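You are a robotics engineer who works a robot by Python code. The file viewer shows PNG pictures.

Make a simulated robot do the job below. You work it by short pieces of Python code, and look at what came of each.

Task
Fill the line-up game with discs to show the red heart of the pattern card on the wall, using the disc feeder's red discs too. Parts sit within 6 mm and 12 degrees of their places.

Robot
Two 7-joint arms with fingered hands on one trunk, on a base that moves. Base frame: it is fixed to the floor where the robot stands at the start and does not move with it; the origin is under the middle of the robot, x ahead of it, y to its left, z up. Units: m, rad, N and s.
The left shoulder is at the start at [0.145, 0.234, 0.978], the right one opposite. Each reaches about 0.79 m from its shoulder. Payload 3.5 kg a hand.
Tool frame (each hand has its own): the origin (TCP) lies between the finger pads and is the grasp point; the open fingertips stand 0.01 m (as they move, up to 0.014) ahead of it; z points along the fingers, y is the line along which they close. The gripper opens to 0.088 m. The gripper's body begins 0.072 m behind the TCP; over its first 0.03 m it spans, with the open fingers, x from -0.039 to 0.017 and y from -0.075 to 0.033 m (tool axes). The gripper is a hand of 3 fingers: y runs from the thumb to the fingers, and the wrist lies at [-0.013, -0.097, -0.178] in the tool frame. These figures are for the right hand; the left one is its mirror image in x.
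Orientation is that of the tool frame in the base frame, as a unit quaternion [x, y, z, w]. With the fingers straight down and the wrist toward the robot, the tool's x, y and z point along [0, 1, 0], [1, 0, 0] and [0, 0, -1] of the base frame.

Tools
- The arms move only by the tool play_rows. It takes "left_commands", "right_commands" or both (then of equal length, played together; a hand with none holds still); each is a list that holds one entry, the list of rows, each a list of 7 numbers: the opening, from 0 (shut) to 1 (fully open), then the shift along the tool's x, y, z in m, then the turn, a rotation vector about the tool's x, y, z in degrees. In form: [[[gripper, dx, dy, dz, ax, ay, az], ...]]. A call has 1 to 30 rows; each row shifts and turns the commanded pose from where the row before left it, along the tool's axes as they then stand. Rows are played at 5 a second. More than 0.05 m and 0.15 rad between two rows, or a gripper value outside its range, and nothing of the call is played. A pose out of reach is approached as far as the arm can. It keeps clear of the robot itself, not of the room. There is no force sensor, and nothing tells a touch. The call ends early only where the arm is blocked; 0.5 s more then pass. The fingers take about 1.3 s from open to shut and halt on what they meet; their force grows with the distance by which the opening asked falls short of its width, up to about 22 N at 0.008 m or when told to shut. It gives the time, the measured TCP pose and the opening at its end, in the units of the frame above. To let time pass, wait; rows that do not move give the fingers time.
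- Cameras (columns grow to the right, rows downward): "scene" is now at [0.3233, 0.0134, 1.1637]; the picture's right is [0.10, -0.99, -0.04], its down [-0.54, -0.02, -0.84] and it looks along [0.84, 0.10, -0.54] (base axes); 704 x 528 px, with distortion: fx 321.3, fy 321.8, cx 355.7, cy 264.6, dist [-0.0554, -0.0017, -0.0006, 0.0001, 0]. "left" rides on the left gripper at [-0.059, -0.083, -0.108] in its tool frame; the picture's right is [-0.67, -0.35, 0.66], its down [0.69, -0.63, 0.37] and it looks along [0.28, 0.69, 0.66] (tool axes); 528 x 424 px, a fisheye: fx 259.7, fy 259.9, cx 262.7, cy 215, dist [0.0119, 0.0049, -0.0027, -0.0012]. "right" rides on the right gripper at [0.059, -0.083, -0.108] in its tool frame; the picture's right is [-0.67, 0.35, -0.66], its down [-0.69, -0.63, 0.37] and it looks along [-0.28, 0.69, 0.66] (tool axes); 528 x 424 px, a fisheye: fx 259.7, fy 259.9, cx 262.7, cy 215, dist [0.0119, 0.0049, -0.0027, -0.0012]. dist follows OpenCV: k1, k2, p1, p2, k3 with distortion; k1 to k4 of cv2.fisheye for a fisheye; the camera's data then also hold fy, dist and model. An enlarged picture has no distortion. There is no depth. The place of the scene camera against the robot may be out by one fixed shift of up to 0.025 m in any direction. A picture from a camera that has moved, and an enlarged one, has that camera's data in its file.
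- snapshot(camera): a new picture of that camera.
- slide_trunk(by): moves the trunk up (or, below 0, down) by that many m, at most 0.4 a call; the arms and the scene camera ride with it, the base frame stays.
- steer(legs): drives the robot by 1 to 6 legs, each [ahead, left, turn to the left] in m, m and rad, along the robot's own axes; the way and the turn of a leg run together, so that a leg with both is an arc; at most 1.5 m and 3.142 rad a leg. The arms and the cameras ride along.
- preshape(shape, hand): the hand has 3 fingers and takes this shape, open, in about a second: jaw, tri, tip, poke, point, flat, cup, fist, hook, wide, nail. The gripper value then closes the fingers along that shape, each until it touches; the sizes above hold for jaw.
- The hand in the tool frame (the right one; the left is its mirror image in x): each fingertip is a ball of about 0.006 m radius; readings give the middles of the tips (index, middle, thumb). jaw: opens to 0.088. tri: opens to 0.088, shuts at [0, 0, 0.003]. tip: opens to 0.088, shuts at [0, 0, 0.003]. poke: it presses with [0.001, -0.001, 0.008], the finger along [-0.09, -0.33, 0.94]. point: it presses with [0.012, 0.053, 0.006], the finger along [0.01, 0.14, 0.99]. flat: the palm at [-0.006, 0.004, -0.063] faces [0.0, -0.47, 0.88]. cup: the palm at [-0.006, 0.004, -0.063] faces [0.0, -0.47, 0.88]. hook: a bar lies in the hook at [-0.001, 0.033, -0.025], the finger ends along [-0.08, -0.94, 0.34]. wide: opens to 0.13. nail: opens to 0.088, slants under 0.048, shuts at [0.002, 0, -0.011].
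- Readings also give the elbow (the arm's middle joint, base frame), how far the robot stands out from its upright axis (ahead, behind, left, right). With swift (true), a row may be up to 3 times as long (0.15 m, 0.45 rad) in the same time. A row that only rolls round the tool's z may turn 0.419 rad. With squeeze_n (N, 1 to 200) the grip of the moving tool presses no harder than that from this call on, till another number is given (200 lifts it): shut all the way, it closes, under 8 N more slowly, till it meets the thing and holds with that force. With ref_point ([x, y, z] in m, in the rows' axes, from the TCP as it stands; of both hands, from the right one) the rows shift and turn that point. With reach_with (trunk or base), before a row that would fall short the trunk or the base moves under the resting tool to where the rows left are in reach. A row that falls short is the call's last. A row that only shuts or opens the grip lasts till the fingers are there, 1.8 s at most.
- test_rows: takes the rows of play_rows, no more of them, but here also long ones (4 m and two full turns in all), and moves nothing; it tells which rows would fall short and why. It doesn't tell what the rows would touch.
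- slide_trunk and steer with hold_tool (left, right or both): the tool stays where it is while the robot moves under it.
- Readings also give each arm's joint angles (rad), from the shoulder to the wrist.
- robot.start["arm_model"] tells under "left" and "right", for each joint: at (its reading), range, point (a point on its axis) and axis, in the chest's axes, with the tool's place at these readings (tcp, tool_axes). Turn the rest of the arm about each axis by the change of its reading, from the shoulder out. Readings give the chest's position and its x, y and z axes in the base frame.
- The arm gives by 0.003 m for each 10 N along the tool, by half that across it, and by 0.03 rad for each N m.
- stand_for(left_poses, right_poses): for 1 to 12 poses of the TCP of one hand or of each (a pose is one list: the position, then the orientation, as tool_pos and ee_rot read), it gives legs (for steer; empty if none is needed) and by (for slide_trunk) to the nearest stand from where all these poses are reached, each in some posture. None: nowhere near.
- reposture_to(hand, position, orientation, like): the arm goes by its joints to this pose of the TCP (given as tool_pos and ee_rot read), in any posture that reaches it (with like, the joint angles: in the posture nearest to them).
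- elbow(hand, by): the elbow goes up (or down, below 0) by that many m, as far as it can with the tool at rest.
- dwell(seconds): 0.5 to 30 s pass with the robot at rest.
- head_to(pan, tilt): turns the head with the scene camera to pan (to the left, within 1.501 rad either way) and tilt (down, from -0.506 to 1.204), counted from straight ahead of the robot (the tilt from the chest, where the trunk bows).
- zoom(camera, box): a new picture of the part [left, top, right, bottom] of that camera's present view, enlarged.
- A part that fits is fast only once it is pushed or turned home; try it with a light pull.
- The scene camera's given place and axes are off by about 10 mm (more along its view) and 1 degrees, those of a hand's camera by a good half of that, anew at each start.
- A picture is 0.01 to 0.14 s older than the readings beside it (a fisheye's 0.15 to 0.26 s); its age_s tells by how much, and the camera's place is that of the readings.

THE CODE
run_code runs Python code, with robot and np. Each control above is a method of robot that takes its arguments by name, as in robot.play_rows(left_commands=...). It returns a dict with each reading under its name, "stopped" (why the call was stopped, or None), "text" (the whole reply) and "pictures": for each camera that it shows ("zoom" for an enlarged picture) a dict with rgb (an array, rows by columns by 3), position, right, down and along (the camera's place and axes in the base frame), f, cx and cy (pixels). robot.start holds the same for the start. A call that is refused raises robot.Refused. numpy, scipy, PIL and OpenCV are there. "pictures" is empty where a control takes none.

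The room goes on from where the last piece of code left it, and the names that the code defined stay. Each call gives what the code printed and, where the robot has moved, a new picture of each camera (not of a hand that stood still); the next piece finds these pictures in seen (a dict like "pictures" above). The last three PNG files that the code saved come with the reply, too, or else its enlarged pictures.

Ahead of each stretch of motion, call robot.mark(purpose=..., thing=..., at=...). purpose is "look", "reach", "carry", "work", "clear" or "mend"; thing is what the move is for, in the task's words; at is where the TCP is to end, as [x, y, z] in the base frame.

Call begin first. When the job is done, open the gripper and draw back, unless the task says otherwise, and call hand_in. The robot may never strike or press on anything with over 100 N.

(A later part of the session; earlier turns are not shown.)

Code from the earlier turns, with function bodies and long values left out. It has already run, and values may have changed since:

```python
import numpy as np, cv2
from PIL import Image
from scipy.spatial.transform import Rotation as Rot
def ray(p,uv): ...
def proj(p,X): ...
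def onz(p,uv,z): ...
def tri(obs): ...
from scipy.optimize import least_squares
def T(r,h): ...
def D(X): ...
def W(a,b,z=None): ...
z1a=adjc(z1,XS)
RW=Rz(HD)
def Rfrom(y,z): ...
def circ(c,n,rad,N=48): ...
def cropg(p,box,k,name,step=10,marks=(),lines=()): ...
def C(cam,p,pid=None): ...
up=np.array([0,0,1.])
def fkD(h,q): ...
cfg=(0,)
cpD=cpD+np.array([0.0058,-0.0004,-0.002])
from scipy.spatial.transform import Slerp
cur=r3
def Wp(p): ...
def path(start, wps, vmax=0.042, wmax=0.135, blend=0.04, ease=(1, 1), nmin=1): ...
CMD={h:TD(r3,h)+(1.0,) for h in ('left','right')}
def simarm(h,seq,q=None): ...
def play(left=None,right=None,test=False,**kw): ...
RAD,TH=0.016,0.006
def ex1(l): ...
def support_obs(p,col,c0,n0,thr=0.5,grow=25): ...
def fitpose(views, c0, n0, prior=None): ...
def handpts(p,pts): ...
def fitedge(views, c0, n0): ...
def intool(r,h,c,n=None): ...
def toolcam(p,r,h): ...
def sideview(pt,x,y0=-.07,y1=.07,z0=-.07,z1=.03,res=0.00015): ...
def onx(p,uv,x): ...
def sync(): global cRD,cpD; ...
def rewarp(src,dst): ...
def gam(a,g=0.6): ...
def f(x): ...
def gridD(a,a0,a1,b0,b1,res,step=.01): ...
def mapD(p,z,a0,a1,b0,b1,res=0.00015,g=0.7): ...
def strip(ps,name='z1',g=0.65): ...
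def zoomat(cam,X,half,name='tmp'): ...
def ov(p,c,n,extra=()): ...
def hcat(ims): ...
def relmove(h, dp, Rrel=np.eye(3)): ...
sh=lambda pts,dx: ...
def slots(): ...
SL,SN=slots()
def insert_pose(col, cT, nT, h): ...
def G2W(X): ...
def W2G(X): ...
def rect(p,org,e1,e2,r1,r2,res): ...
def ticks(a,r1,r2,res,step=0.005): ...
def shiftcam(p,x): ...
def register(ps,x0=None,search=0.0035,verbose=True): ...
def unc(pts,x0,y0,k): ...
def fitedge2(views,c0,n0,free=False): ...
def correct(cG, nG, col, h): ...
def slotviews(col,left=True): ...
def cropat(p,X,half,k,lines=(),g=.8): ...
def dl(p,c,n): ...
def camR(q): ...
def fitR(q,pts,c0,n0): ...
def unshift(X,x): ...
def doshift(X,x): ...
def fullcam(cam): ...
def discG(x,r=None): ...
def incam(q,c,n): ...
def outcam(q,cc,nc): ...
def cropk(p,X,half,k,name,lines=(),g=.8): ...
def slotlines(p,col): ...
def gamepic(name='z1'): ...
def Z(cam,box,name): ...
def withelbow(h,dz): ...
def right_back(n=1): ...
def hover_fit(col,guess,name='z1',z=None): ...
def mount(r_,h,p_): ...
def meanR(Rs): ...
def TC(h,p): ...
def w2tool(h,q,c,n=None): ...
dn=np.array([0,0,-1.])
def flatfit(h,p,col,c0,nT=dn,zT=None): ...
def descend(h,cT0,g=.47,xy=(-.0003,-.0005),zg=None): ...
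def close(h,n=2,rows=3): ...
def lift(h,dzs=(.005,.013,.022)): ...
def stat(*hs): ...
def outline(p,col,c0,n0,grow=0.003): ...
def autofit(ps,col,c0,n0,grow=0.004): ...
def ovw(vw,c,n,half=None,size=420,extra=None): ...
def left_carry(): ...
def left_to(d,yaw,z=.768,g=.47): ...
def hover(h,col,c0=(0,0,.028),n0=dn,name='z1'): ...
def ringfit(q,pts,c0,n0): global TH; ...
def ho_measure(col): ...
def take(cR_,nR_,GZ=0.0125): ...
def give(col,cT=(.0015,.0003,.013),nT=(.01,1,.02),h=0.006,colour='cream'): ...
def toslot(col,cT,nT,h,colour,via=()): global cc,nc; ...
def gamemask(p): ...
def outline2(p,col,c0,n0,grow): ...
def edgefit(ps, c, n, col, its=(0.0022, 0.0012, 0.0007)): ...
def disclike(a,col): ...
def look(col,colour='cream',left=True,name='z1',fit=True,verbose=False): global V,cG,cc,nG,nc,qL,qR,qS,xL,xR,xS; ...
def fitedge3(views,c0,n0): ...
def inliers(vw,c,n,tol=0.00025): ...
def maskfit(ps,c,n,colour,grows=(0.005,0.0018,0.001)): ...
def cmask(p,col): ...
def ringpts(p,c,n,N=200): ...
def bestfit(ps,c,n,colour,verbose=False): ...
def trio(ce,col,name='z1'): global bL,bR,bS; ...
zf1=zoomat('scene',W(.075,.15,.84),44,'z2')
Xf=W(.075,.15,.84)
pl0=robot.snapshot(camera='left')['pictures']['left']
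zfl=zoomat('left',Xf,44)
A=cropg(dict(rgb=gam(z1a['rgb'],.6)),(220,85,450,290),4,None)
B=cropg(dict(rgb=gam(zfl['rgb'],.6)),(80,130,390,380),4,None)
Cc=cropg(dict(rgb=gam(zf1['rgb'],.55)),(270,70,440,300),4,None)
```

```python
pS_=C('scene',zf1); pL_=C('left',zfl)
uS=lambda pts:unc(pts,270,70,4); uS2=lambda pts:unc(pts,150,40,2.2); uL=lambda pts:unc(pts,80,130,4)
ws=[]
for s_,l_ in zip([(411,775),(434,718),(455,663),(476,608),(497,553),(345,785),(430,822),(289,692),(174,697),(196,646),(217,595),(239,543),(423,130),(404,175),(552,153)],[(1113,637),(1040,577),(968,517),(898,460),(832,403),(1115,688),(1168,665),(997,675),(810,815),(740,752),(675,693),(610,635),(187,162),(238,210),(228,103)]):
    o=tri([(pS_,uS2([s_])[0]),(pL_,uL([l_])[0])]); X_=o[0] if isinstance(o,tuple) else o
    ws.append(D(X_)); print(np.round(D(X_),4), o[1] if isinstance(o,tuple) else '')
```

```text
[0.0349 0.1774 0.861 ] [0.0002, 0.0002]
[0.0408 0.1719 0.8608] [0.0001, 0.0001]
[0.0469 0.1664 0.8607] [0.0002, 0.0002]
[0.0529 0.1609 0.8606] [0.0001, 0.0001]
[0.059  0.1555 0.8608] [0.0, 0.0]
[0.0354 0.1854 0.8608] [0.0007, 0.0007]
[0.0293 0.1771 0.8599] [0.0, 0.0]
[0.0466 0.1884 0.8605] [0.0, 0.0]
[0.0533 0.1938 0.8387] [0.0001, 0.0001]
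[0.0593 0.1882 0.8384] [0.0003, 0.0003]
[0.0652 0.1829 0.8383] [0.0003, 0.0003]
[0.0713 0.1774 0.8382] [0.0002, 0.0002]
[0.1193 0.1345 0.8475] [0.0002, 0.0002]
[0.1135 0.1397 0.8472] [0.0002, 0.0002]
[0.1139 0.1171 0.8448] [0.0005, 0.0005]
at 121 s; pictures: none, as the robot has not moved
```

```python
ws=np.array(ws); dF=ws[4]-ws[0]; dF[2]=0; dF/=np.linalg.norm(dF); nF=np.array([-dF[1],dF[0],0]); print(dF,nF,np.degrees(np.arctan2(dF[1],dF[0])))
F0=ws[0]*[1,1,0]
toF=lambda X:np.array([(X-F0)@dF,(X-F0)@nF,X[2]])
print(np.round([toF(w_)*1e3 for w_ in ws],1))
nS_=[(400,425),(440,422),(490,445),(520,470),(525,510),(515,545),(490,610),(455,675),(435,725),(410,765),(385,800),(355,840),(330,858),(280,850),(372,465)]
nL_=[(525,218),(560,195),(620,180),(670,186),(715,207),(750,238),(780,285),(800,325),(808,360),(790,410),(760,445)]
fS_=[(500,160),(540,175),(575,200),(585,235),(575,280),(555,340),(530,395),(510,440),(470,180),(445,215),(420,270),(395,325)]
fL_=[(245,128),(280,95),(330,76),(370,73),(410,88),(450,118),(480,150),(503,190),(513,225)]
FD={}; ims=[]
for nm,s_,l_,c0 in (('near',nS_,nL_,W(.073,.155,.862)),('far',fS_,fL_,W(.097,.133,.85))):
    vw=[(pS_,uS(s_)),(pL_,uL(l_))]
    c,n,_,_,e=fitedge2(vw,c0,RW@nF); FD[nm]=(D(c),RW.T@n); print(nm,D(c),RW.T@n,e,'F',toF(D(c))*1e3,(RW.T@n)@dF); ims+=ovw(vw,c,n,size=380)
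Image.fromarray(hcat(ims)).save('z1.png')
```

```text
[ 0.7401 -0.6725  0.    ] [0.6725 0.7401 0.    ] -42.26085754683748
[[  0.    0.  861. ]
 [  8.2  -0.1 860.8]
 [ 16.3  -0.1 860.7]
 [ 24.5  -0.1 860.6]
 [ 32.6  -0.  860.8]
 [ -4.9   6.2 860.8]
 [ -3.9  -4.  859.9]
 [  1.4  16.  860.5]
 [  2.7  24.5 838.7]
 [ 10.9  24.4 838.4]
 [ 18.8  24.5 838.3]
 [ 27.   24.5 838.2]
 [ 91.4  25.  847.5]
 [ 83.6  24.9 847.2]
 [ 99.1   8.5 844.8]]
near [0.0769 0.1506 0.858 ] [0.6597 0.751  0.0282] 0.870352233716051 F [ 49.1882   8.4342 857.9723] -0.016842693946654348
far [0.0988 0.1295 0.845 ] [ 0.638   0.7687 -0.0445] 0.8368751878138838 F [ 79.5475   7.4714 845.0225] -0.044807141092757484
at 121 s; pictures: z1.png
```

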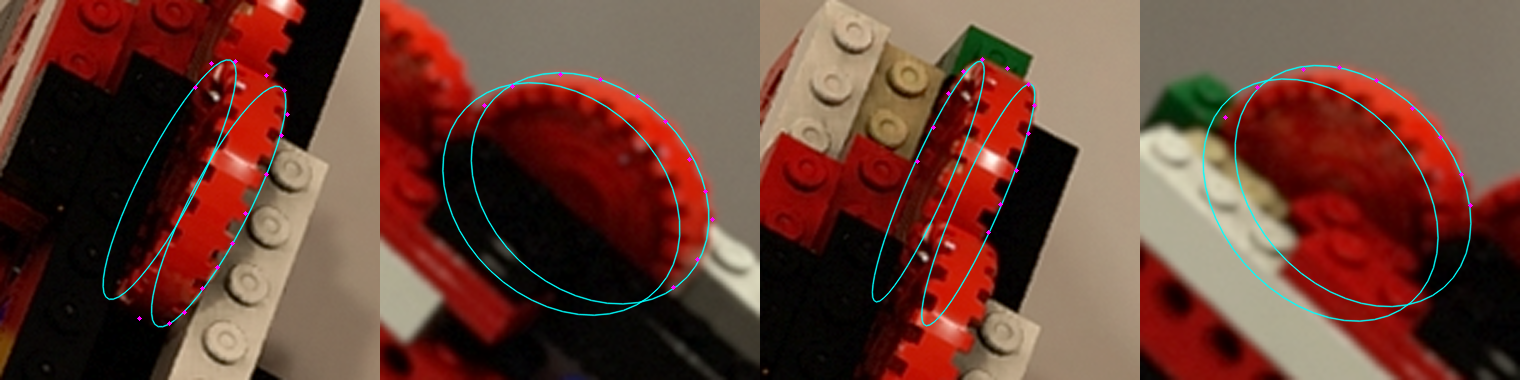

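```python
sync(); print(cpD,cfg, fkD('right',cur['right_joint angles'])[2])
cN=FD['near'][0]
def RF(t,sg=1): return Rfrom(sg*nF,dn*np.cos(t)+dF*np.sin(t))
for t in (-.9,-.6,-.3,0,.3,.6,.9):
    Rg=RF(t); pg=cN-Rg[:,2]*.013
    seq=path(CMD['right'],[((.30,.13,1.0),Rot.from_matrix([CMD['right'][1],CMD['right'][1],Rg]).mean().as_matrix(),.26),(pg+np.array([0.02,0,.07]),Rg,.26),(pg,Rg,.26)])
    print(t,'wrist',np.round(pg+Rg@[-.013,-.097,-.178],2),end=' '); simarm('right',seq)
```

```text
[-0.2169  0.4337  1.1975] (0,) [[-0.1909  0.2594  1.1943]
 [-0.1749  0.1947  1.2046]
 [-0.1154  0.1278  1.1917]
 [ 0.0447 -0.0088  1.161 ]
 [ 0.1353  0.0219  1.1541]
 [ 0.2923  0.1364  1.1479]
 [ 0.3253  0.1338  1.1039]]
-0.9 wrist [ 0.13 -0.03  0.97] right 13 rows; bottle 0.303 margin 0.06 err 0.0000 |q6| 1.06 dq 0.18 [ 0.36  1.25 -0.73  1.62  2.76 -1.36 -0.32] elbow [-0.12 -0.09  1.09]
-0.6 wrist [ 0.1  -0.    1.01] right 12 rows; bottle 0.302 margin 0.32 err 0.0000 |q6| 0.97 dq 0.20 [ 0.33  1.41 -0.75  1.88  2.48 -0.99 -0.42] elbow [-0.14 -0.1   1.14]
-0.3 wrist [0.06 0.03 1.04] right 11 rows; bottle 0.301 margin 0.35 err 0.0000 |q6| 0.62 dq 0.24 [ 0.4   1.56 -0.88  2.13  2.05 -0.62 -0.35] elbow [-0.14 -0.11  1.18]
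0 wrist [0.02 0.07 1.05] right 11 rows; bottle 0.295 margin 0.13 err 0.0000 |q6| 0.48 dq 0.18 [ 0.46  1.63 -1.02  2.35  1.11 -0.48  0.32] elbow [-0.15 -0.11  1.2 ]
0.3 wrist [-0.02  0.11  1.04] right 11 rows; bottle 0.280 margin 0.02 err 0.0342 |q6| 0.77 dq 0.19 [ 0.35  1.58 -1.01  2.49  0.44 -0.78  0.84] elbow [-0.15 -0.11  1.18]
0.6 wrist [-0.06  0.14  1.02] right 12 rows; bottle 0.263 margin 0.02 err 0.0878 |q6| 1.15 dq 0.18 [ 0.19  1.42 -1.    2.49  0.12 -1.15  0.91] elbow [-0.17 -0.1   1.13]
0.9 wrist [-0.09  0.17  0.99] right 13 rows; bottle 0.249 margin 0.02 err 0.0991 |q6| 1.27 dq 0.21 [ 0.32  1.29 -1.36  2.49 -0.21 -1.52  1.05] elbow [-0.15 -0.09  1.09]
at 121 s; pictures: none, as the robot has not moved
```

```python
ps0=C('scene',seen['scene']); pl1=C('left',pl0)
print('base of stand',D(onz(ps0,(597,522),0.02)))
for uv in [(420,296),(462,245),(505,180),(524,138)]:
    o,d=ray(pl1,uv); o=D(o); d=RW.T@d
    print(uv,'bearing',np.round(np.degrees(np.arctan2(d[1],d[0])),1),'from',np.round(o,3),[np.round(o+d*((bb-o[1])/d[1]),2) for bb in (-.2,-.35,-.5)])
print('wall foot',D(onz(ps0,(625,395),0)),D(onz(ps0,(540,268),0)),D(onz(ps0,(700,520),0)))
```

```text
base of stand [-0.3117 -0.3963  0.02  ]
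(420, 296) bearing -122.2 from [0.248 0.551 1.167] [array([-0.23, -0.2 ,  0.37]), array([-0.32, -0.35,  0.21]), array([-0.41, -0.5 ,  0.05])]
(462, 245) bearing -122.4 from [0.248 0.551 1.167] [array([-0.23, -0.2 ,  0.68]), array([-0.32, -0.35,  0.58]), array([-0.42, -0.5 ,  0.49])]
(505, 180) bearing -122.7 from [0.248 0.551 1.167] [array([-0.23, -0.2 ,  0.96]), array([-0.33, -0.35,  0.92]), array([-0.43, -0.5 ,  0.88])]
(524, 138) bearing -122.3 from [0.248 0.551 1.167] [array([-0.23, -0.2 ,  1.1 ]), array([-0.32, -0.35,  1.09]), array([-0.42, -0.5 ,  1.08])]
wall foot [ 0.0668 -0.7693  0.    ] [ 0.749  -0.7134  0.    ] [-0.423 -0.814  0.   ]
at 121 s; pictures: none, as the robot has not moved
```

```python
Rg=RF(-.18); pg=cN-Rg@np.array([0,0.0005,.0132]); ph=pg+np.array([0,0,.022])
seq=path(CMD['right'],[((.33,.135,1.0),Slerp([0,1],Rot.from_matrix([CMD['right'][1],Rg]))(.15).as_matrix(),.26),(ph+np.array([0.015,0,.05]),Rg,.26),(ph,Rg,.26)],vmax=.04,blend=.03)
simarm('right',seq); o=play(right=seq,test=True)
robot.mark(purpose="reach", thing="red disc in the disc feeder", at=Wp(pg))
play(right=seq)
zR1=zoomat('right',W(*cN),60); zS1=zoomat('scene',W(*cN),44); zL1=zoomat('left',W(*cN),44)
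strip([zR1],'z1',.7); Image.fromarray(hcat([gam(zS1['rgb'],.7),gam(zL1['rgb'],.7)])).save('z2.png')
```

```text
right 11 rows; bottle 0.293 margin 0.23 err 0.0001 |q6| 0.51 dq 0.26 [ 0.49  1.67 -0.97  2.26  1.8  -0.51 -0.17] elbow [-0.15 -0.11  1.21]
TEST every row is in reach
right fingertips at the last pose, as now bent (base frame): [[1.219, -0.598, 0.89], [1.232, -0.62, 0.931], [1.215, -0.634, 0.89]]
right t=123.2 [0.0787 0.1494 0.893 ] err [0.3 0.7 0. ] open 0.0244 tips [0.0, 0.0184, 0.0032] [-0.0007, -0.0171, 0.0024] q [ 0.46  1.65 -0.94  2.26  1.79 -0.52 -0.17]
at 123 s; pictures: scene, right, z1.png, z2.png
```

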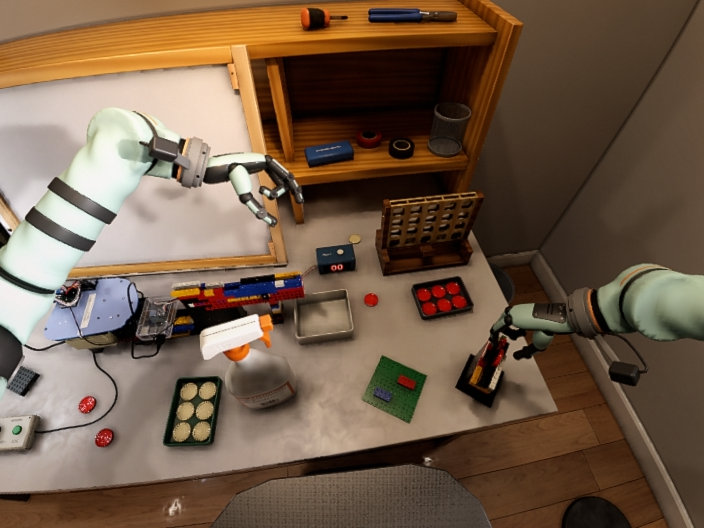

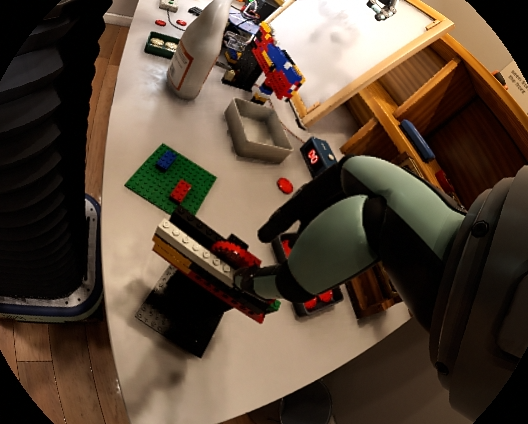

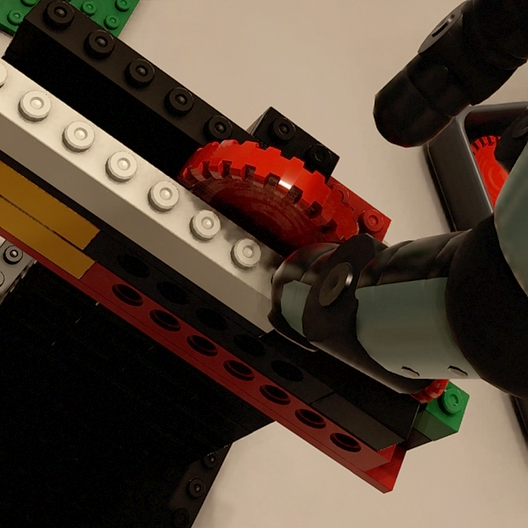

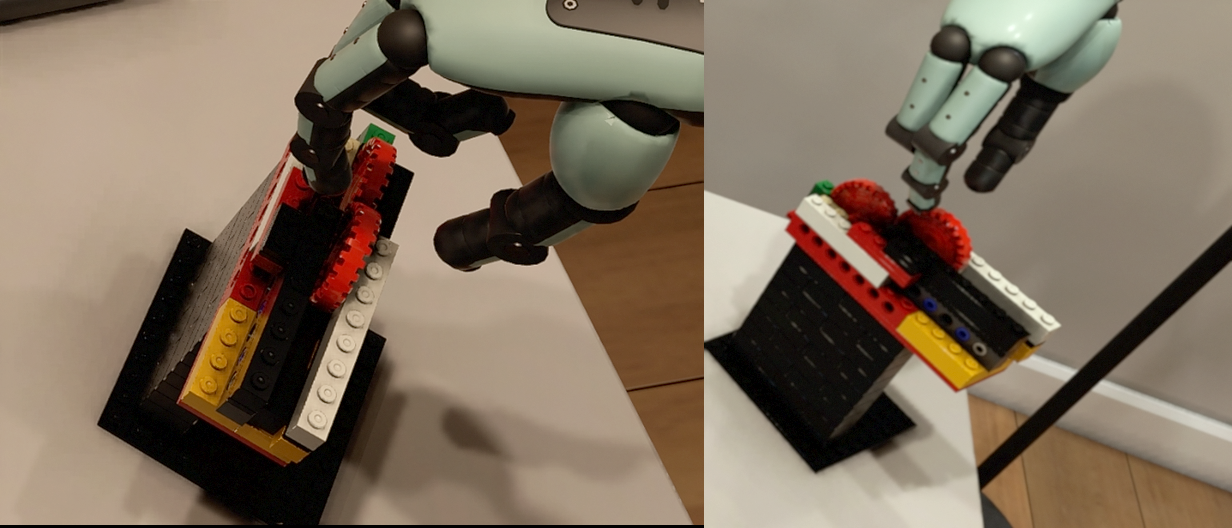

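```python
q=TC('right',zR1); p0,R0,_=CMD['right']
mod=[(8*k*1.0,0,860.8) for k in range(2,8)]+[(1.4+8*k,16,860.6) for k in range(5)]+[(98,8.3,845.3)]
uvs=[(35,104),(78,135),(121,165),(164,194),(205,224),(246,252),(57,12),(99,42),(139,72),(179,99),(218,127),(452,398)]
fromF=lambda m:F0+dF*m[0]+nF*m[1]+up*m[2]
XM=np.array([fromF(np.array(m)*1e-3) for m in mod])
def mv(x,X): return (X-cN)@Rot.from_rotvec(x[3:]).as_matrix().T+cN+x[:3]
f_=lambda x:np.concatenate([(proj(q,(mv(x,XM)-p0)@R0)-np.array(uvs)).ravel(),x[3:]/0.01])
so=least_squares(f_,np.zeros(6),x_scale=1e-3); print(so.x*1e3,np.round(so.fun,1))
xF=so.x
cT_=R0.T@(mv(xF,cN)-p0); nT_=R0.T@Rot.from_rotvec(xF[3:]).as_matrix()@nF; print('disc in tool',cT_,nT_,'wanted',R0.T@(cN-p0))
pts=[(178,180),(190,155),(215,143),(250,142),(285,153),(312,172),(330,190),(348,210),(358,232)]
Image.fromarray(ovw([(q,pts)],cT_,nT_,size=700)[0]).save('z1.png')
# scene check: fingertips against the disc
qs=C('scene',zS1); pm,Rm=T(cur,'right')
Image.fromarray(hcat([cropg(dict(rgb=gam(z_['rgb'],.6)),(150,50,528,400),2,None,marks=[proj(C(c_,z_),W(*(p0+R0@np.array(t_)-xF[:3]))) for t_ in cur['right_fingertips'][::2]]) for c_,z_ in (('scene',zS1),('left',zL1))])).save('z2.png')
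```

```text
[  -2.7159    9.8457   -0.6864 -150.744  -187.7224 -168.6596] [ 21.9   8.   16.1   5.   10.8   3.3   5.9   2.9   3.4   1.8   1.3   3.   -0.2  -0.1  -7.6  -4.5 -12.5  -8.7 -17.2  -9.7 -20.4 -11.4  -5.3   8.8 -15.1 -18.8
 -16.9]
disc in tool [0.0044 0.006  0.0371] [-0.1556  0.9858 -0.0635] wanted [-0.0039  0.0005  0.0348]
at 123 s; pictures: z1.png, z2.png
```

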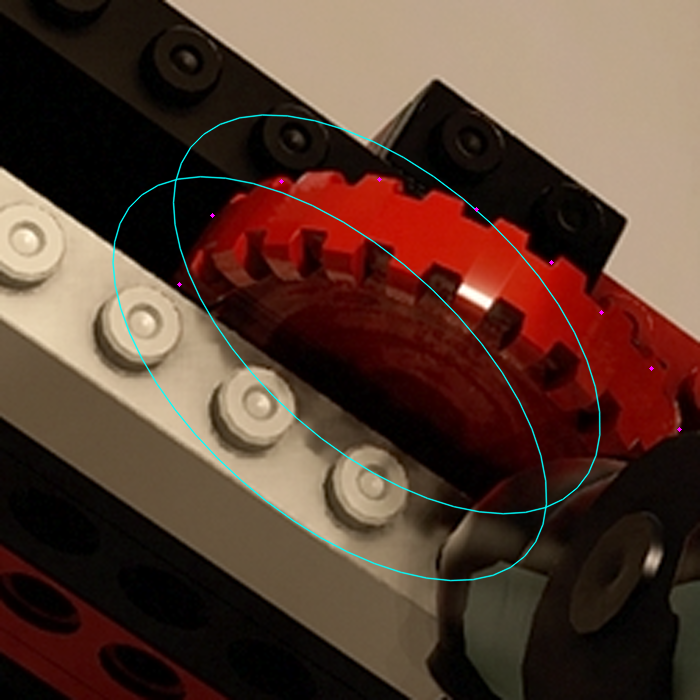

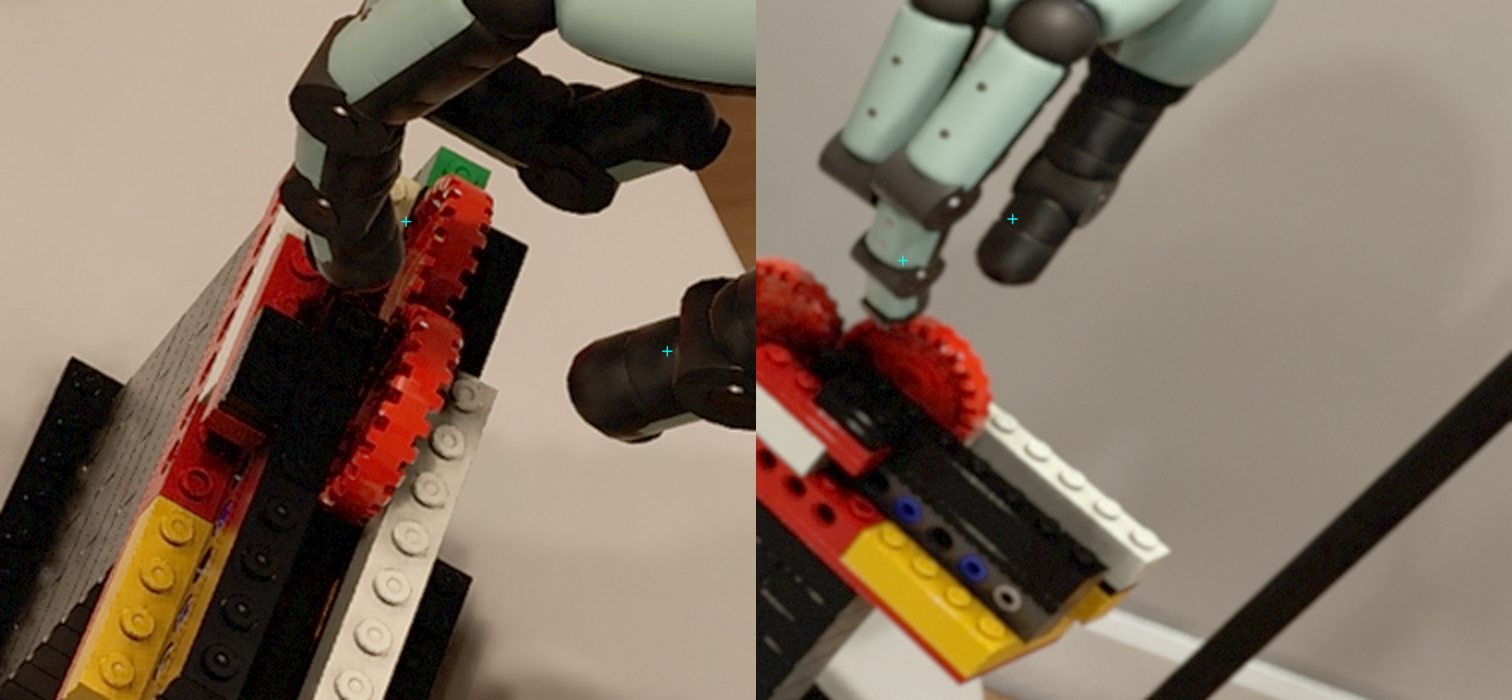

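```python
mod=[(8*k*1.0,0,860.8) for k in range(2,8)]+[(1.4+8*k,16,860.6) for k in range(1,6)]+[(98,8.3,845.3)]
XM=np.array([fromF(np.array(m)*1e-3) for m in mod])
wt=np.ones((12,1)); wt[-1]=.3
f_=lambda x:np.concatenate([(wt*(proj(q,(mv(x,XM)-p0)@R0)-np.array(uvs))).ravel(),x[3:]/0.01])
so=least_squares(f_,np.zeros(6),x_scale=1e-3); print(so.x*1e3,np.round(so.fun,1))
xF=so.x
cT_=R0.T@(mv(xF,cN)-p0); nT_=R0.T@Rot.from_rotvec(xF[3:]).as_matrix()@nF; print('disc in tool',cT_,nT_,'wanted',R0.T@(cN-p0))
Image.fromarray(ovw([(q,pts)],cT_,nT_,size=700)[0]).save('z1.png')
Image.fromarray(hcat([cropg(dict(rgb=gam(z_['rgb'],.6)),(150,50,528,400),2,None,marks=[proj(C(c_,z_),W(*(p0+R0@np.array(t_)-xF[:3]))) for t_ in cur['right_fingertips'][::2]]) for c_,z_ in (('scene',zS1),('left',zL1))])).save('z2.png')
# fingertips as the scene and left cameras see them
for nm,s_,l_ in (('index',(360,252),(897,297)),('thumb',(607,385),(1007,255))):
    X_,e=tri([(C('scene',zS1),unc([s_],150,50,2)[0]),(C('left',zL1),unc(sh([l_],756),150,50,2)[0])]); print(nm,D(X_),e,'F',toF(D(X_))*1e3)
print([toF(p0+R0@np.array(t_))*1e3 for t_ in cur['right_fingertips'][::2]])
```

```text
[ -8.0407   9.1443   6.4472 -26.6004 -27.5937 -14.9279] [-2.2 -0.7 -0.9 -0.9 -0.3 -0.5 -0.2  0.5  1.3  0.   2.2  1.2  0.2  0.5 -0.4  0.   0.4 -0.8  0.7  0.9  1.5  1.3 -7.6 -5.  -2.7 -2.8 -1.5]
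disc in tool [0.0091 0.0019 0.0307] [-0.0149  0.9999 -0.0018] wanted [-0.0039  0.0005  0.0348]
index [0.0916 0.1579 0.8847] [0.0, 0.0] F [ 55.1188  23.742  884.7421]
thumb [0.0685 0.1326 0.8857] [0.0005, 0.0005] F [ 55.0315 -10.6033 885.7423]
[array([ 50.9785,  26.3342, 889.8107]), array([ 51.8105,  -9.1658, 890.4725])]
at 123 s; pictures: z1.png, z2.png
```

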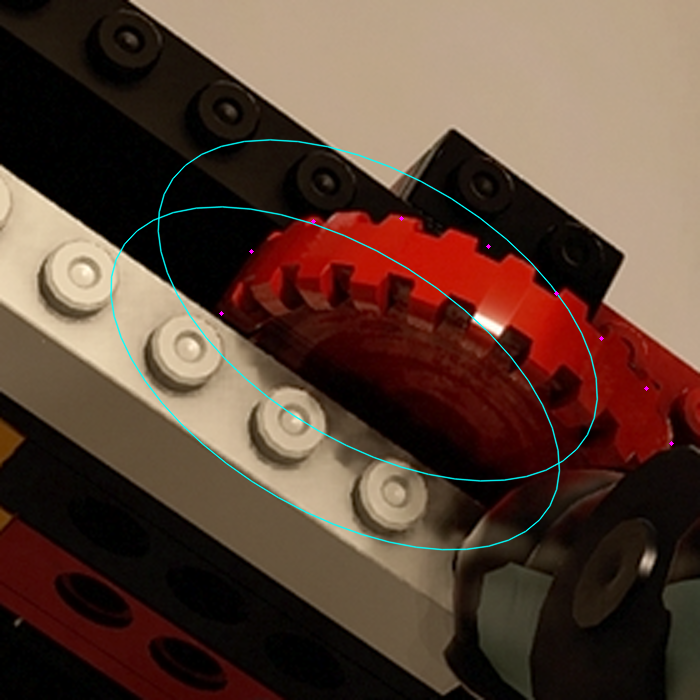

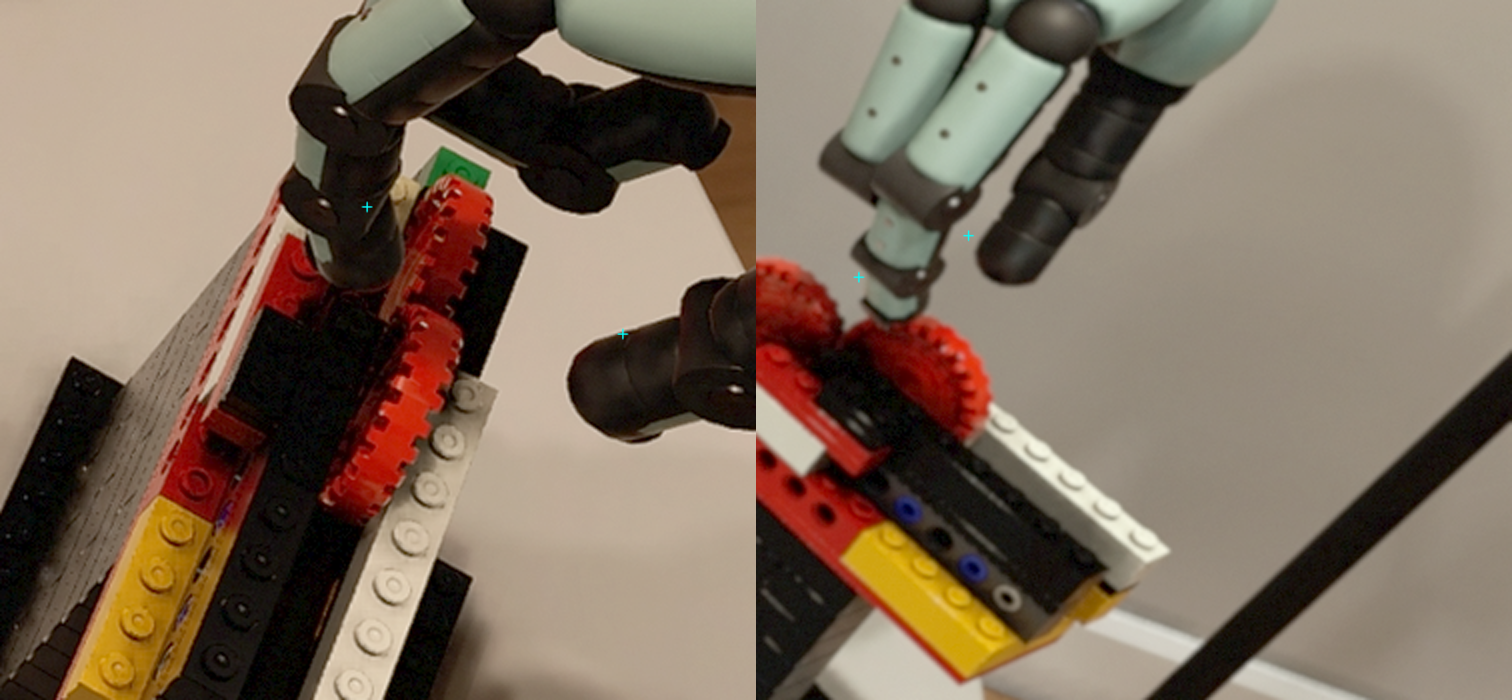

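```python
mod=[(8*k*1.0,0,860.8) for k in range(1,7)]+[(1.4+8*k,16,860.6) for k in range(0,5)]+[(98,8.3,845.3)]
XM=np.array([fromF(np.array(m)*1e-3) for m in mod])
so=least_squares(f_,np.zeros(6),x_scale=1e-3); print(so.x*1e3,np.round(so.fun,1))
xF=so.x
cT_=R0.T@(mv(xF,cN)-p0); nT_=R0.T@Rot.from_rotvec(xF[3:]).as_matrix()@nF; print('disc in tool',cT_,nT_,'wanted',R0.T@(cN-p0))
print('shift in F',xF[:3]@dF*1e3,xF[:3]@nF*1e3,xF[2]*1e3)
Image.fromarray(ovw([(q,pts)],cT_,nT_,size=700)[0]).save('z1.png')
```

```text
[-1.2059  4.8029  4.1693  1.9991 -7.4881  1.8472] [-0.4 -0.1  0.4 -0.4  0.4 -0.3 -0.2  0.4  0.4 -0.5  0.3  0.2  0.5  0.3 -0.5 -0.1 -0.1 -1.  -0.4  0.7 -0.3  0.9 -0.4  0.   0.2 -0.7  0.2]
disc in tool [0.0009 0.0032 0.0315] [ 0.003   1.     -0.0061] wanted [-0.0039  0.0005  0.0348]
shift in F -4.122407240827179 2.743616807984469 4.169282316501902
at 123 s; pictures: z1.png
```

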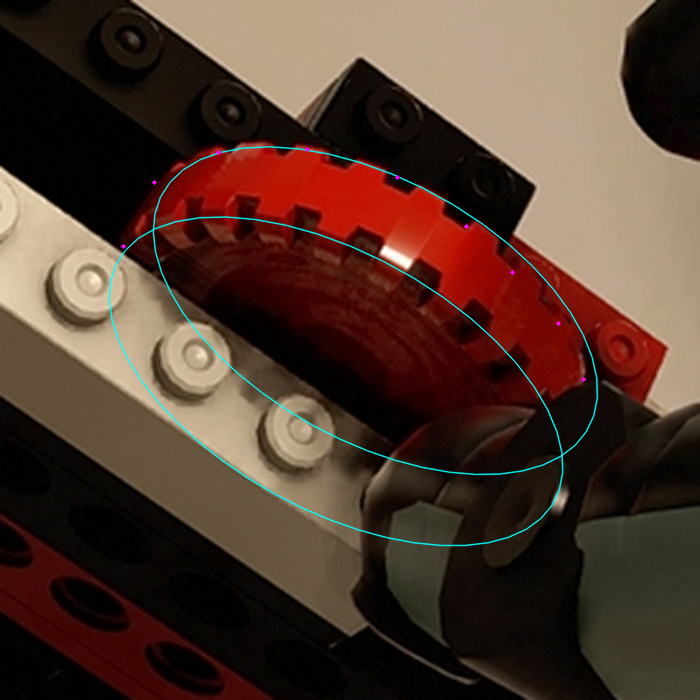

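```python
SHF=dF*(-.0037)+nF*.0019+up*.0046
pg=cN+SHF-Rg@np.array([0.0,0.0005,.0138])
play(right=path(CMD['right'],[(pg+np.array([0,0,.009]),Rg,.26),(pg,Rg,.26)],vmax=.009,blend=.003))
zR1=zoomat('right',W(*cN),50); zS1=zoomat('scene',W(*cN),44); zL1=zoomat('left',W(*cN),44)
Image.fromarray(hcat([gam(zR1['rgb'],.6),cropg(dict(rgb=gam(zS1['rgb'],.6)),(230,110,460,340),2.3,None),cropg(dict(rgb=gam(zL1['rgb'],.6)),(130,110,330,310),2.6,None)])).save('z1.png')
```

```text
right t=124.3 [0.0765 0.1517 0.8761] err [-0.5 -0.8 -0. ] open 0.0244 tips [0.0, 0.0184, 0.0032] [-0.0007, -0.0171, 0.0024] q [ 0.49  1.62 -1.    2.24  1.72 -0.49 -0.13]
at 124 s; pictures: scene, right, z1.png
```

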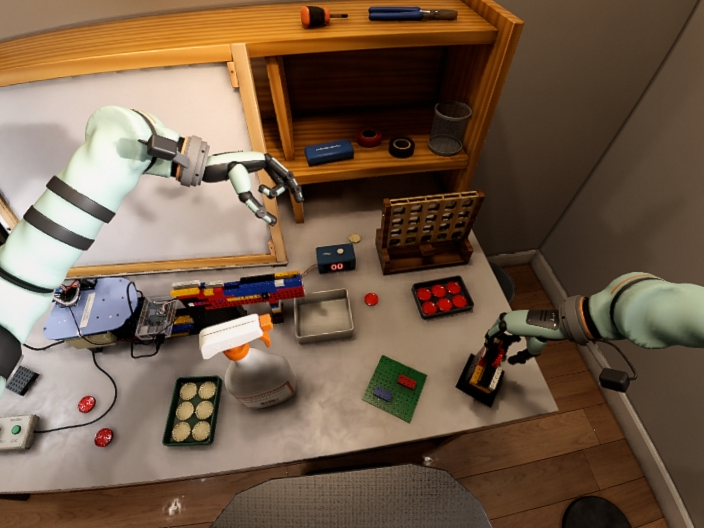

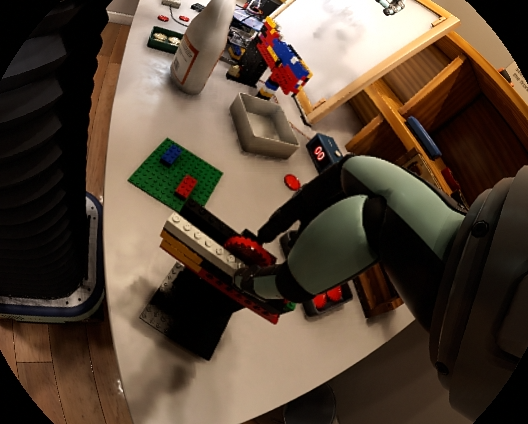

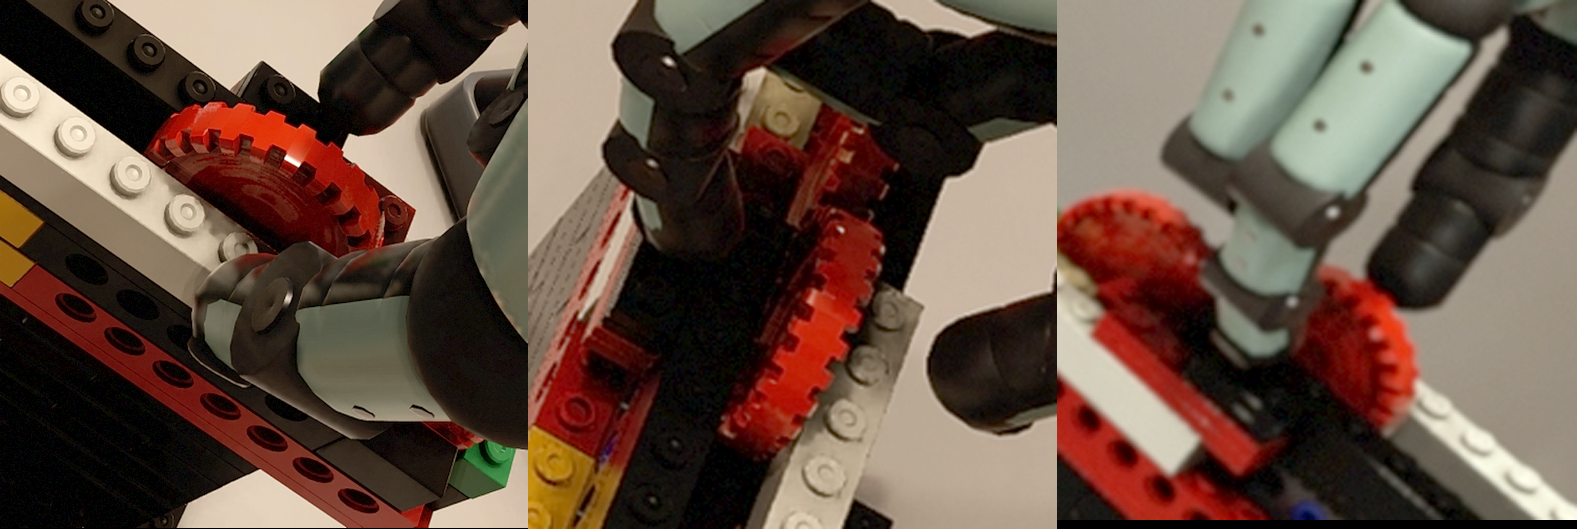

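```python
q=TC('right',zR1); p0,R0,_=CMD['right']
mod=[(8*k*1.0,0,860.8) for k in range(2,7)]+[(1.4+8*k,16,860.6) for k in range(2,5)]+[(98,8.3,845.3)]
uvs=[(20,95),(75,135),(131,174),(184,211),(237,248),(92,9),(147,49),(198,87),(493,451)]
XM=np.array([fromF(np.array(m)*1e-3) for m in mod]); wt=np.ones((9,1)); wt[-1]=.5; wt[4]=.3
so=least_squares(f_,np.zeros(6),x_scale=1e-3); print(so.x*1e3,np.round(so.fun,1))
xF=so.x
cT_=R0.T@(mv(xF,cN)-p0); print('disc in tool',cT_,'shift in F',xF[:3]@dF*1e3,xF[:3]@nF*1e3,xF[2]*1e3)
print('tips over studs',[(p0+R0@np.array(t_))[2]-.006-.8608-xF[2] for t_ in cur['right_fingertips'][::2]])
```

```text
[-1.1054  4.5461  3.6164  4.4965  2.8994  0.3133] [-1.6 -2.2  0.1 -1.3 -0.3 -0.2  1.2  2.1  0.5  1.1  2.1  1.7 -0.9  0.3 -0.9  0.3  0.5 -1.9  0.4  0.3  0. ]
disc in tool [-0.      0.0012  0.0148] shift in F -3.875390105509893 2.621133994412369 3.616360103768799
tips over studs [np.float64(0.002584648056076346), np.float64(0.003246402308908782)]
at 124 s; pictures: none, as the robot has not moved
```

```python
p,R,g=CMD['right']; p=p+np.array([0,0,-.001])
play(right=[(p,R,.26),(p,R,0),(p,R,0)],squeeze_n=2.5)
zR1=zoomat('right',W(*cN),50)
robot.mark(purpose="carry", thing="feeder's red disc to column 3", at=Wp(SL[2]+[0,0,.017]))
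play(right=[(p+np.array([0,0,dz]),R,0) for dz in (.004,.011,.02,.03)],squeeze_n=2.5)
Xd=W(*(CMD['right'][0]+R@np.array([0,0,.013])))
zR2=zoomat('right',Xd,50); zS2=zoomat('scene',Xd,44); zL2=zoomat('left',Xd,44)
Image.fromarray(hcat([gam(z_['rgb'],.6) for z_ in (zR1,zR2)])).save('z1.png');Image.fromarray(hcat([gam(z_['rgb'],.6) for z_ in (zS2,zL2)])).save('z2.png')
```

```text
right t=129.8 [0.0761 0.1519 0.876 ] err [-0.9 -0.6  0.9] open 0.0089 tips [-0.0007, 0.012, 0.0041] [-0.0004, -0.0085, 0.0029] q [ 0.49  1.62 -1.    2.24  1.72 -0.48 -0.14]
right t=131.7 [0.0779 0.1531 0.9055] err [0.9 0.6 0.4] open 0.0075 tips [0.0003, 0.0096, 0.003] [-0.0002, -0.0063, 0.0024] q [ 0.52  1.69 -0.97  2.3   1.8  -0.52 -0.13]
at 132 s; pictures: scene, right, z1.png, z2.png
```

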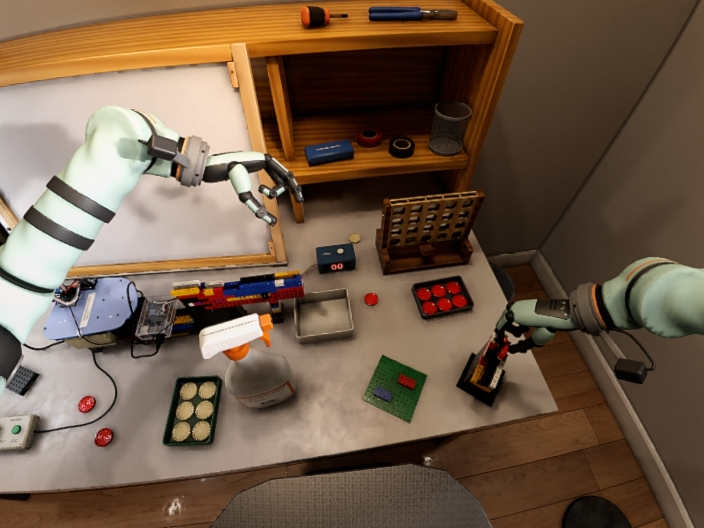

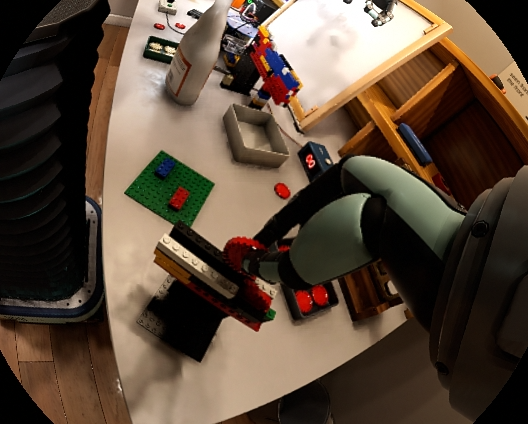

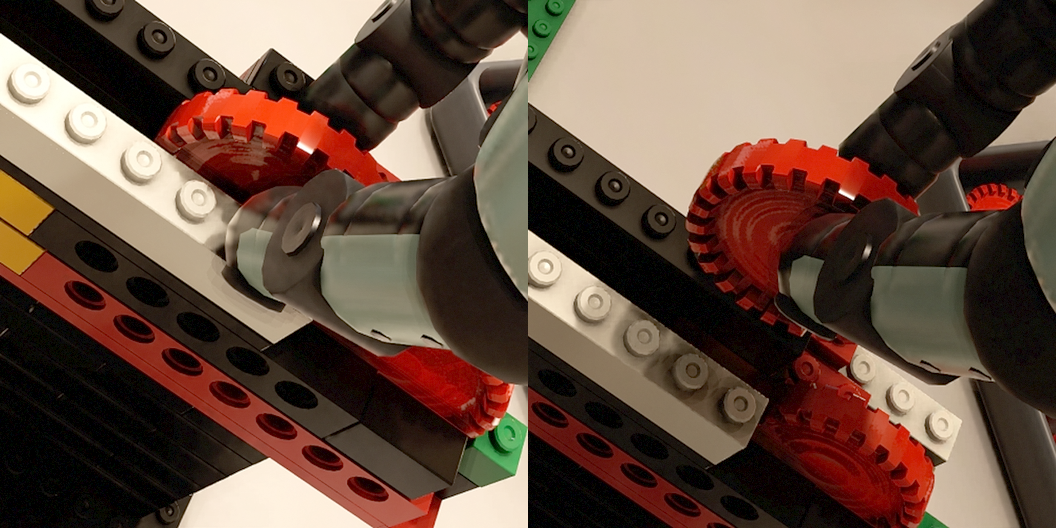

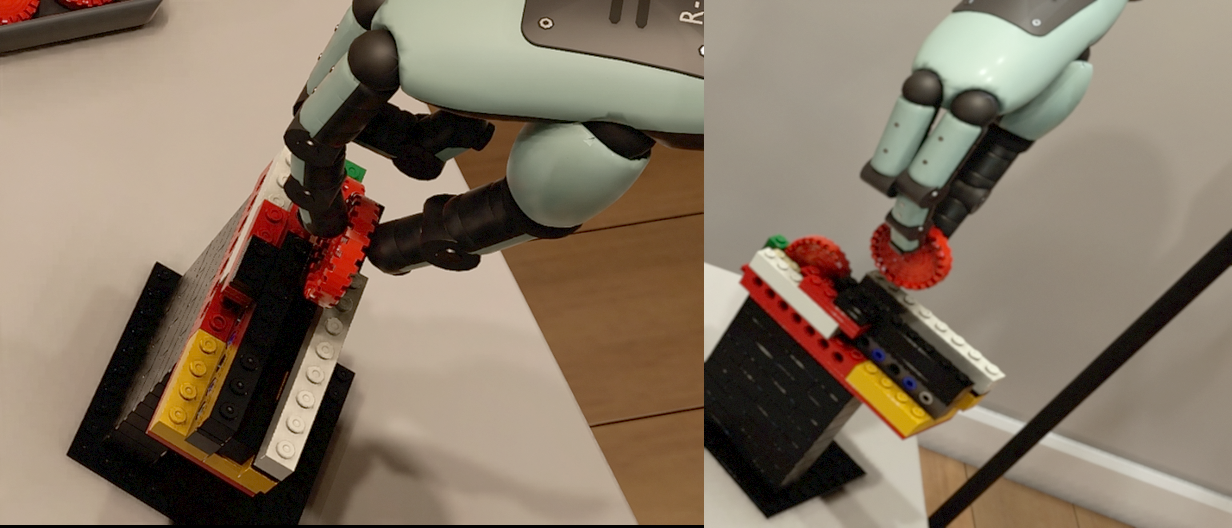

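```python
qh=TC('right',zR2)
Image.fromarray(hcat([cropg(dict(rgb=gam(zR2['rgb'],.6)),(140,115,420,365),3,None),cropg(dict(rgb=gam(zS2['rgb'],.6)),(270,165,420,315),5,None)])).save('z1.png')
c,n,e,vw=autofit([qh],'red',np.array([0.001,.0017,.0135]),np.array([0,1.,0]),.003); print(c,n,e)
Image.fromarray(ovw(vw,c,n,size=600)[0]).save('z2.png')
```

```text
[ 0.003  -0.0074  0.0039] [-0.1975  0.9803  0.0033] 3.075278893656988
at 132 s; pictures: z1.png, z2.png
```

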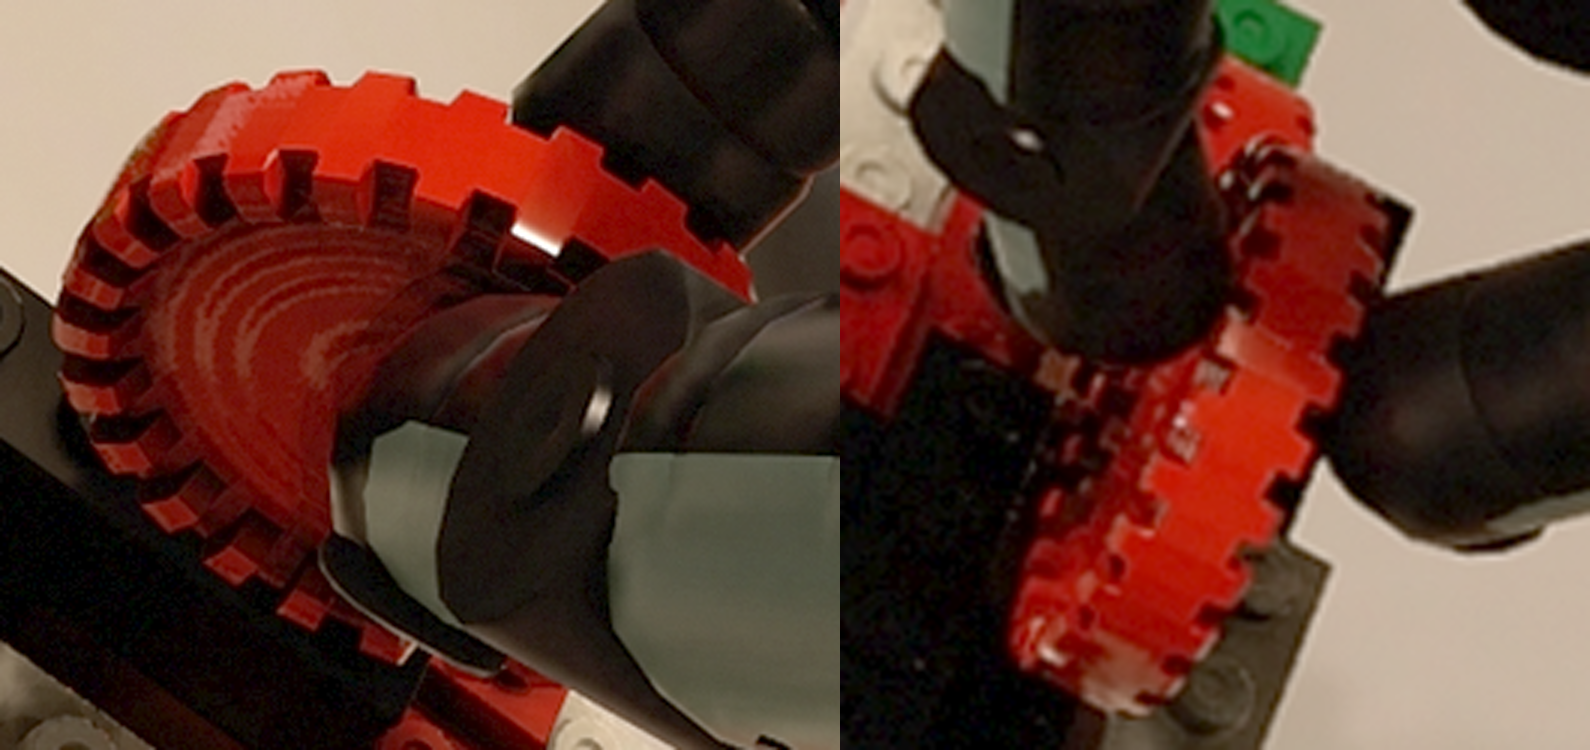

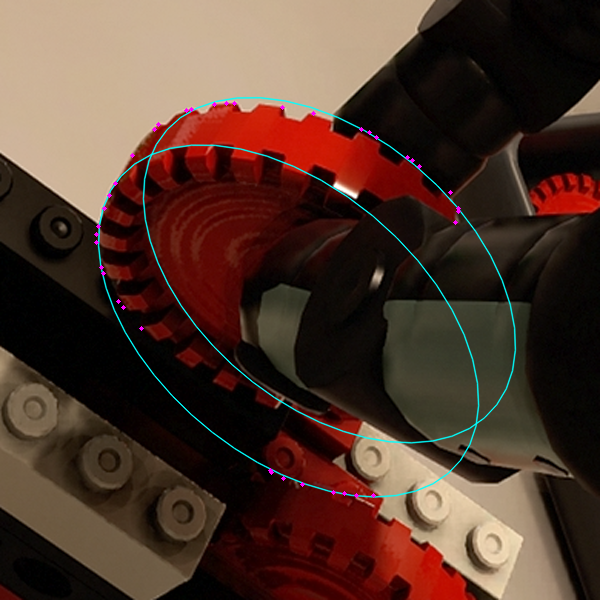

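```python
def ringres(p,pts,c,n,r_):
    P_=proj(p,circ(c,n,r_,360)); pts=np.array(pts,float); d=np.linalg.norm(pts[:,None]-P_[None],axis=2); i=d.argmin(1)
    t=P_[(i+1)%360]-P_[i-1]; t/=np.linalg.norm(t,axis=1)[:,None]; v=pts-P_[i]; return v[:,0]*t[:,1]-v[:,1]*t[:,0]
def fitT(q,nearp,farp,c0=(0.001,.0017,.0135),n0=(0,1,0),prior=(1,.0017,.0006),free=False):
    # held disc in the tool frame from points on the outer edge of its near and far faces
    n0=np.array(n0,float); u=np.cross(n0,[1,.1,.2]); u/=np.linalg.norm(u); v=np.cross(n0,u)
    def un(x): n=n0+x[3]*u+x[4]*v; return x[:3],n/np.linalg.norm(n),x[5],x[6]
    def f(x):
        c,n,r_,t_=un(x); sg=np.sign((q['position']-c)@n)
        return np.concatenate([ringres(q,nearp,c+sg*n*t_/2,n,r_),ringres(q,farp,c-sg*n*t_/2,n,r_),[(c[prior[0]]-prior[1])/prior[2],(r_-.0159)/(.001 if free else .0001),(t_-.0057)/(.001 if free else .0003)]])
    so=least_squares(f,list(c0)+[0,0,RAD,TH],x_scale=[1e-3]*3+[.05]*2+[1e-3]*2,loss='soft_l1')
    c,n,r_,t_=un(so.x); print('c',np.round(c*1e3,2),'n',np.round(n,3),'r %.2f t %.2f rms %.2f'%(r_*1e3,t_*1e3,np.sqrt((so.fun**2).mean()))); return c,n
nearp=unc([(152,200),(180,182),(228,178),(265,173),(312,180),(362,186),(415,197),(462,210),(512,232),(558,255),(115,215),(92,238),(72,290),(58,335),(70,392),(97,447),(145,512),(207,566),(280,612)],140,115,3)
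farp=unc([(170,115),(225,86),(275,73),(325,70),(368,72),(413,79),(465,92),(510,103),(560,127),(603,147),(650,178),(686,205),(745,255)],140,115,3)
c,n=fitT(qh,nearp,farp,free=True); c,n=fitT(qh,nearp,farp)
p0,R0,_=CMD['right']
Image.fromarray(hcat(ovw([(qh,nearp+farp)],c,n,size=600)+ovw([(C('scene',zS2),[]),(C('left',zL2),[])],W(*(p0+R0@c-SHF)),RW@R0@n,size=450))).save('z2.png')
```

```text
c [-0.36  1.7  13.96] n [0.011 0.999 0.034] r 15.81 t 5.79 rms 0.76
c [-0.46  1.74 14.01] n [0.011 0.999 0.031] r 15.89 t 5.77 rms 0.77
at 132 s; pictures: z2.png
```

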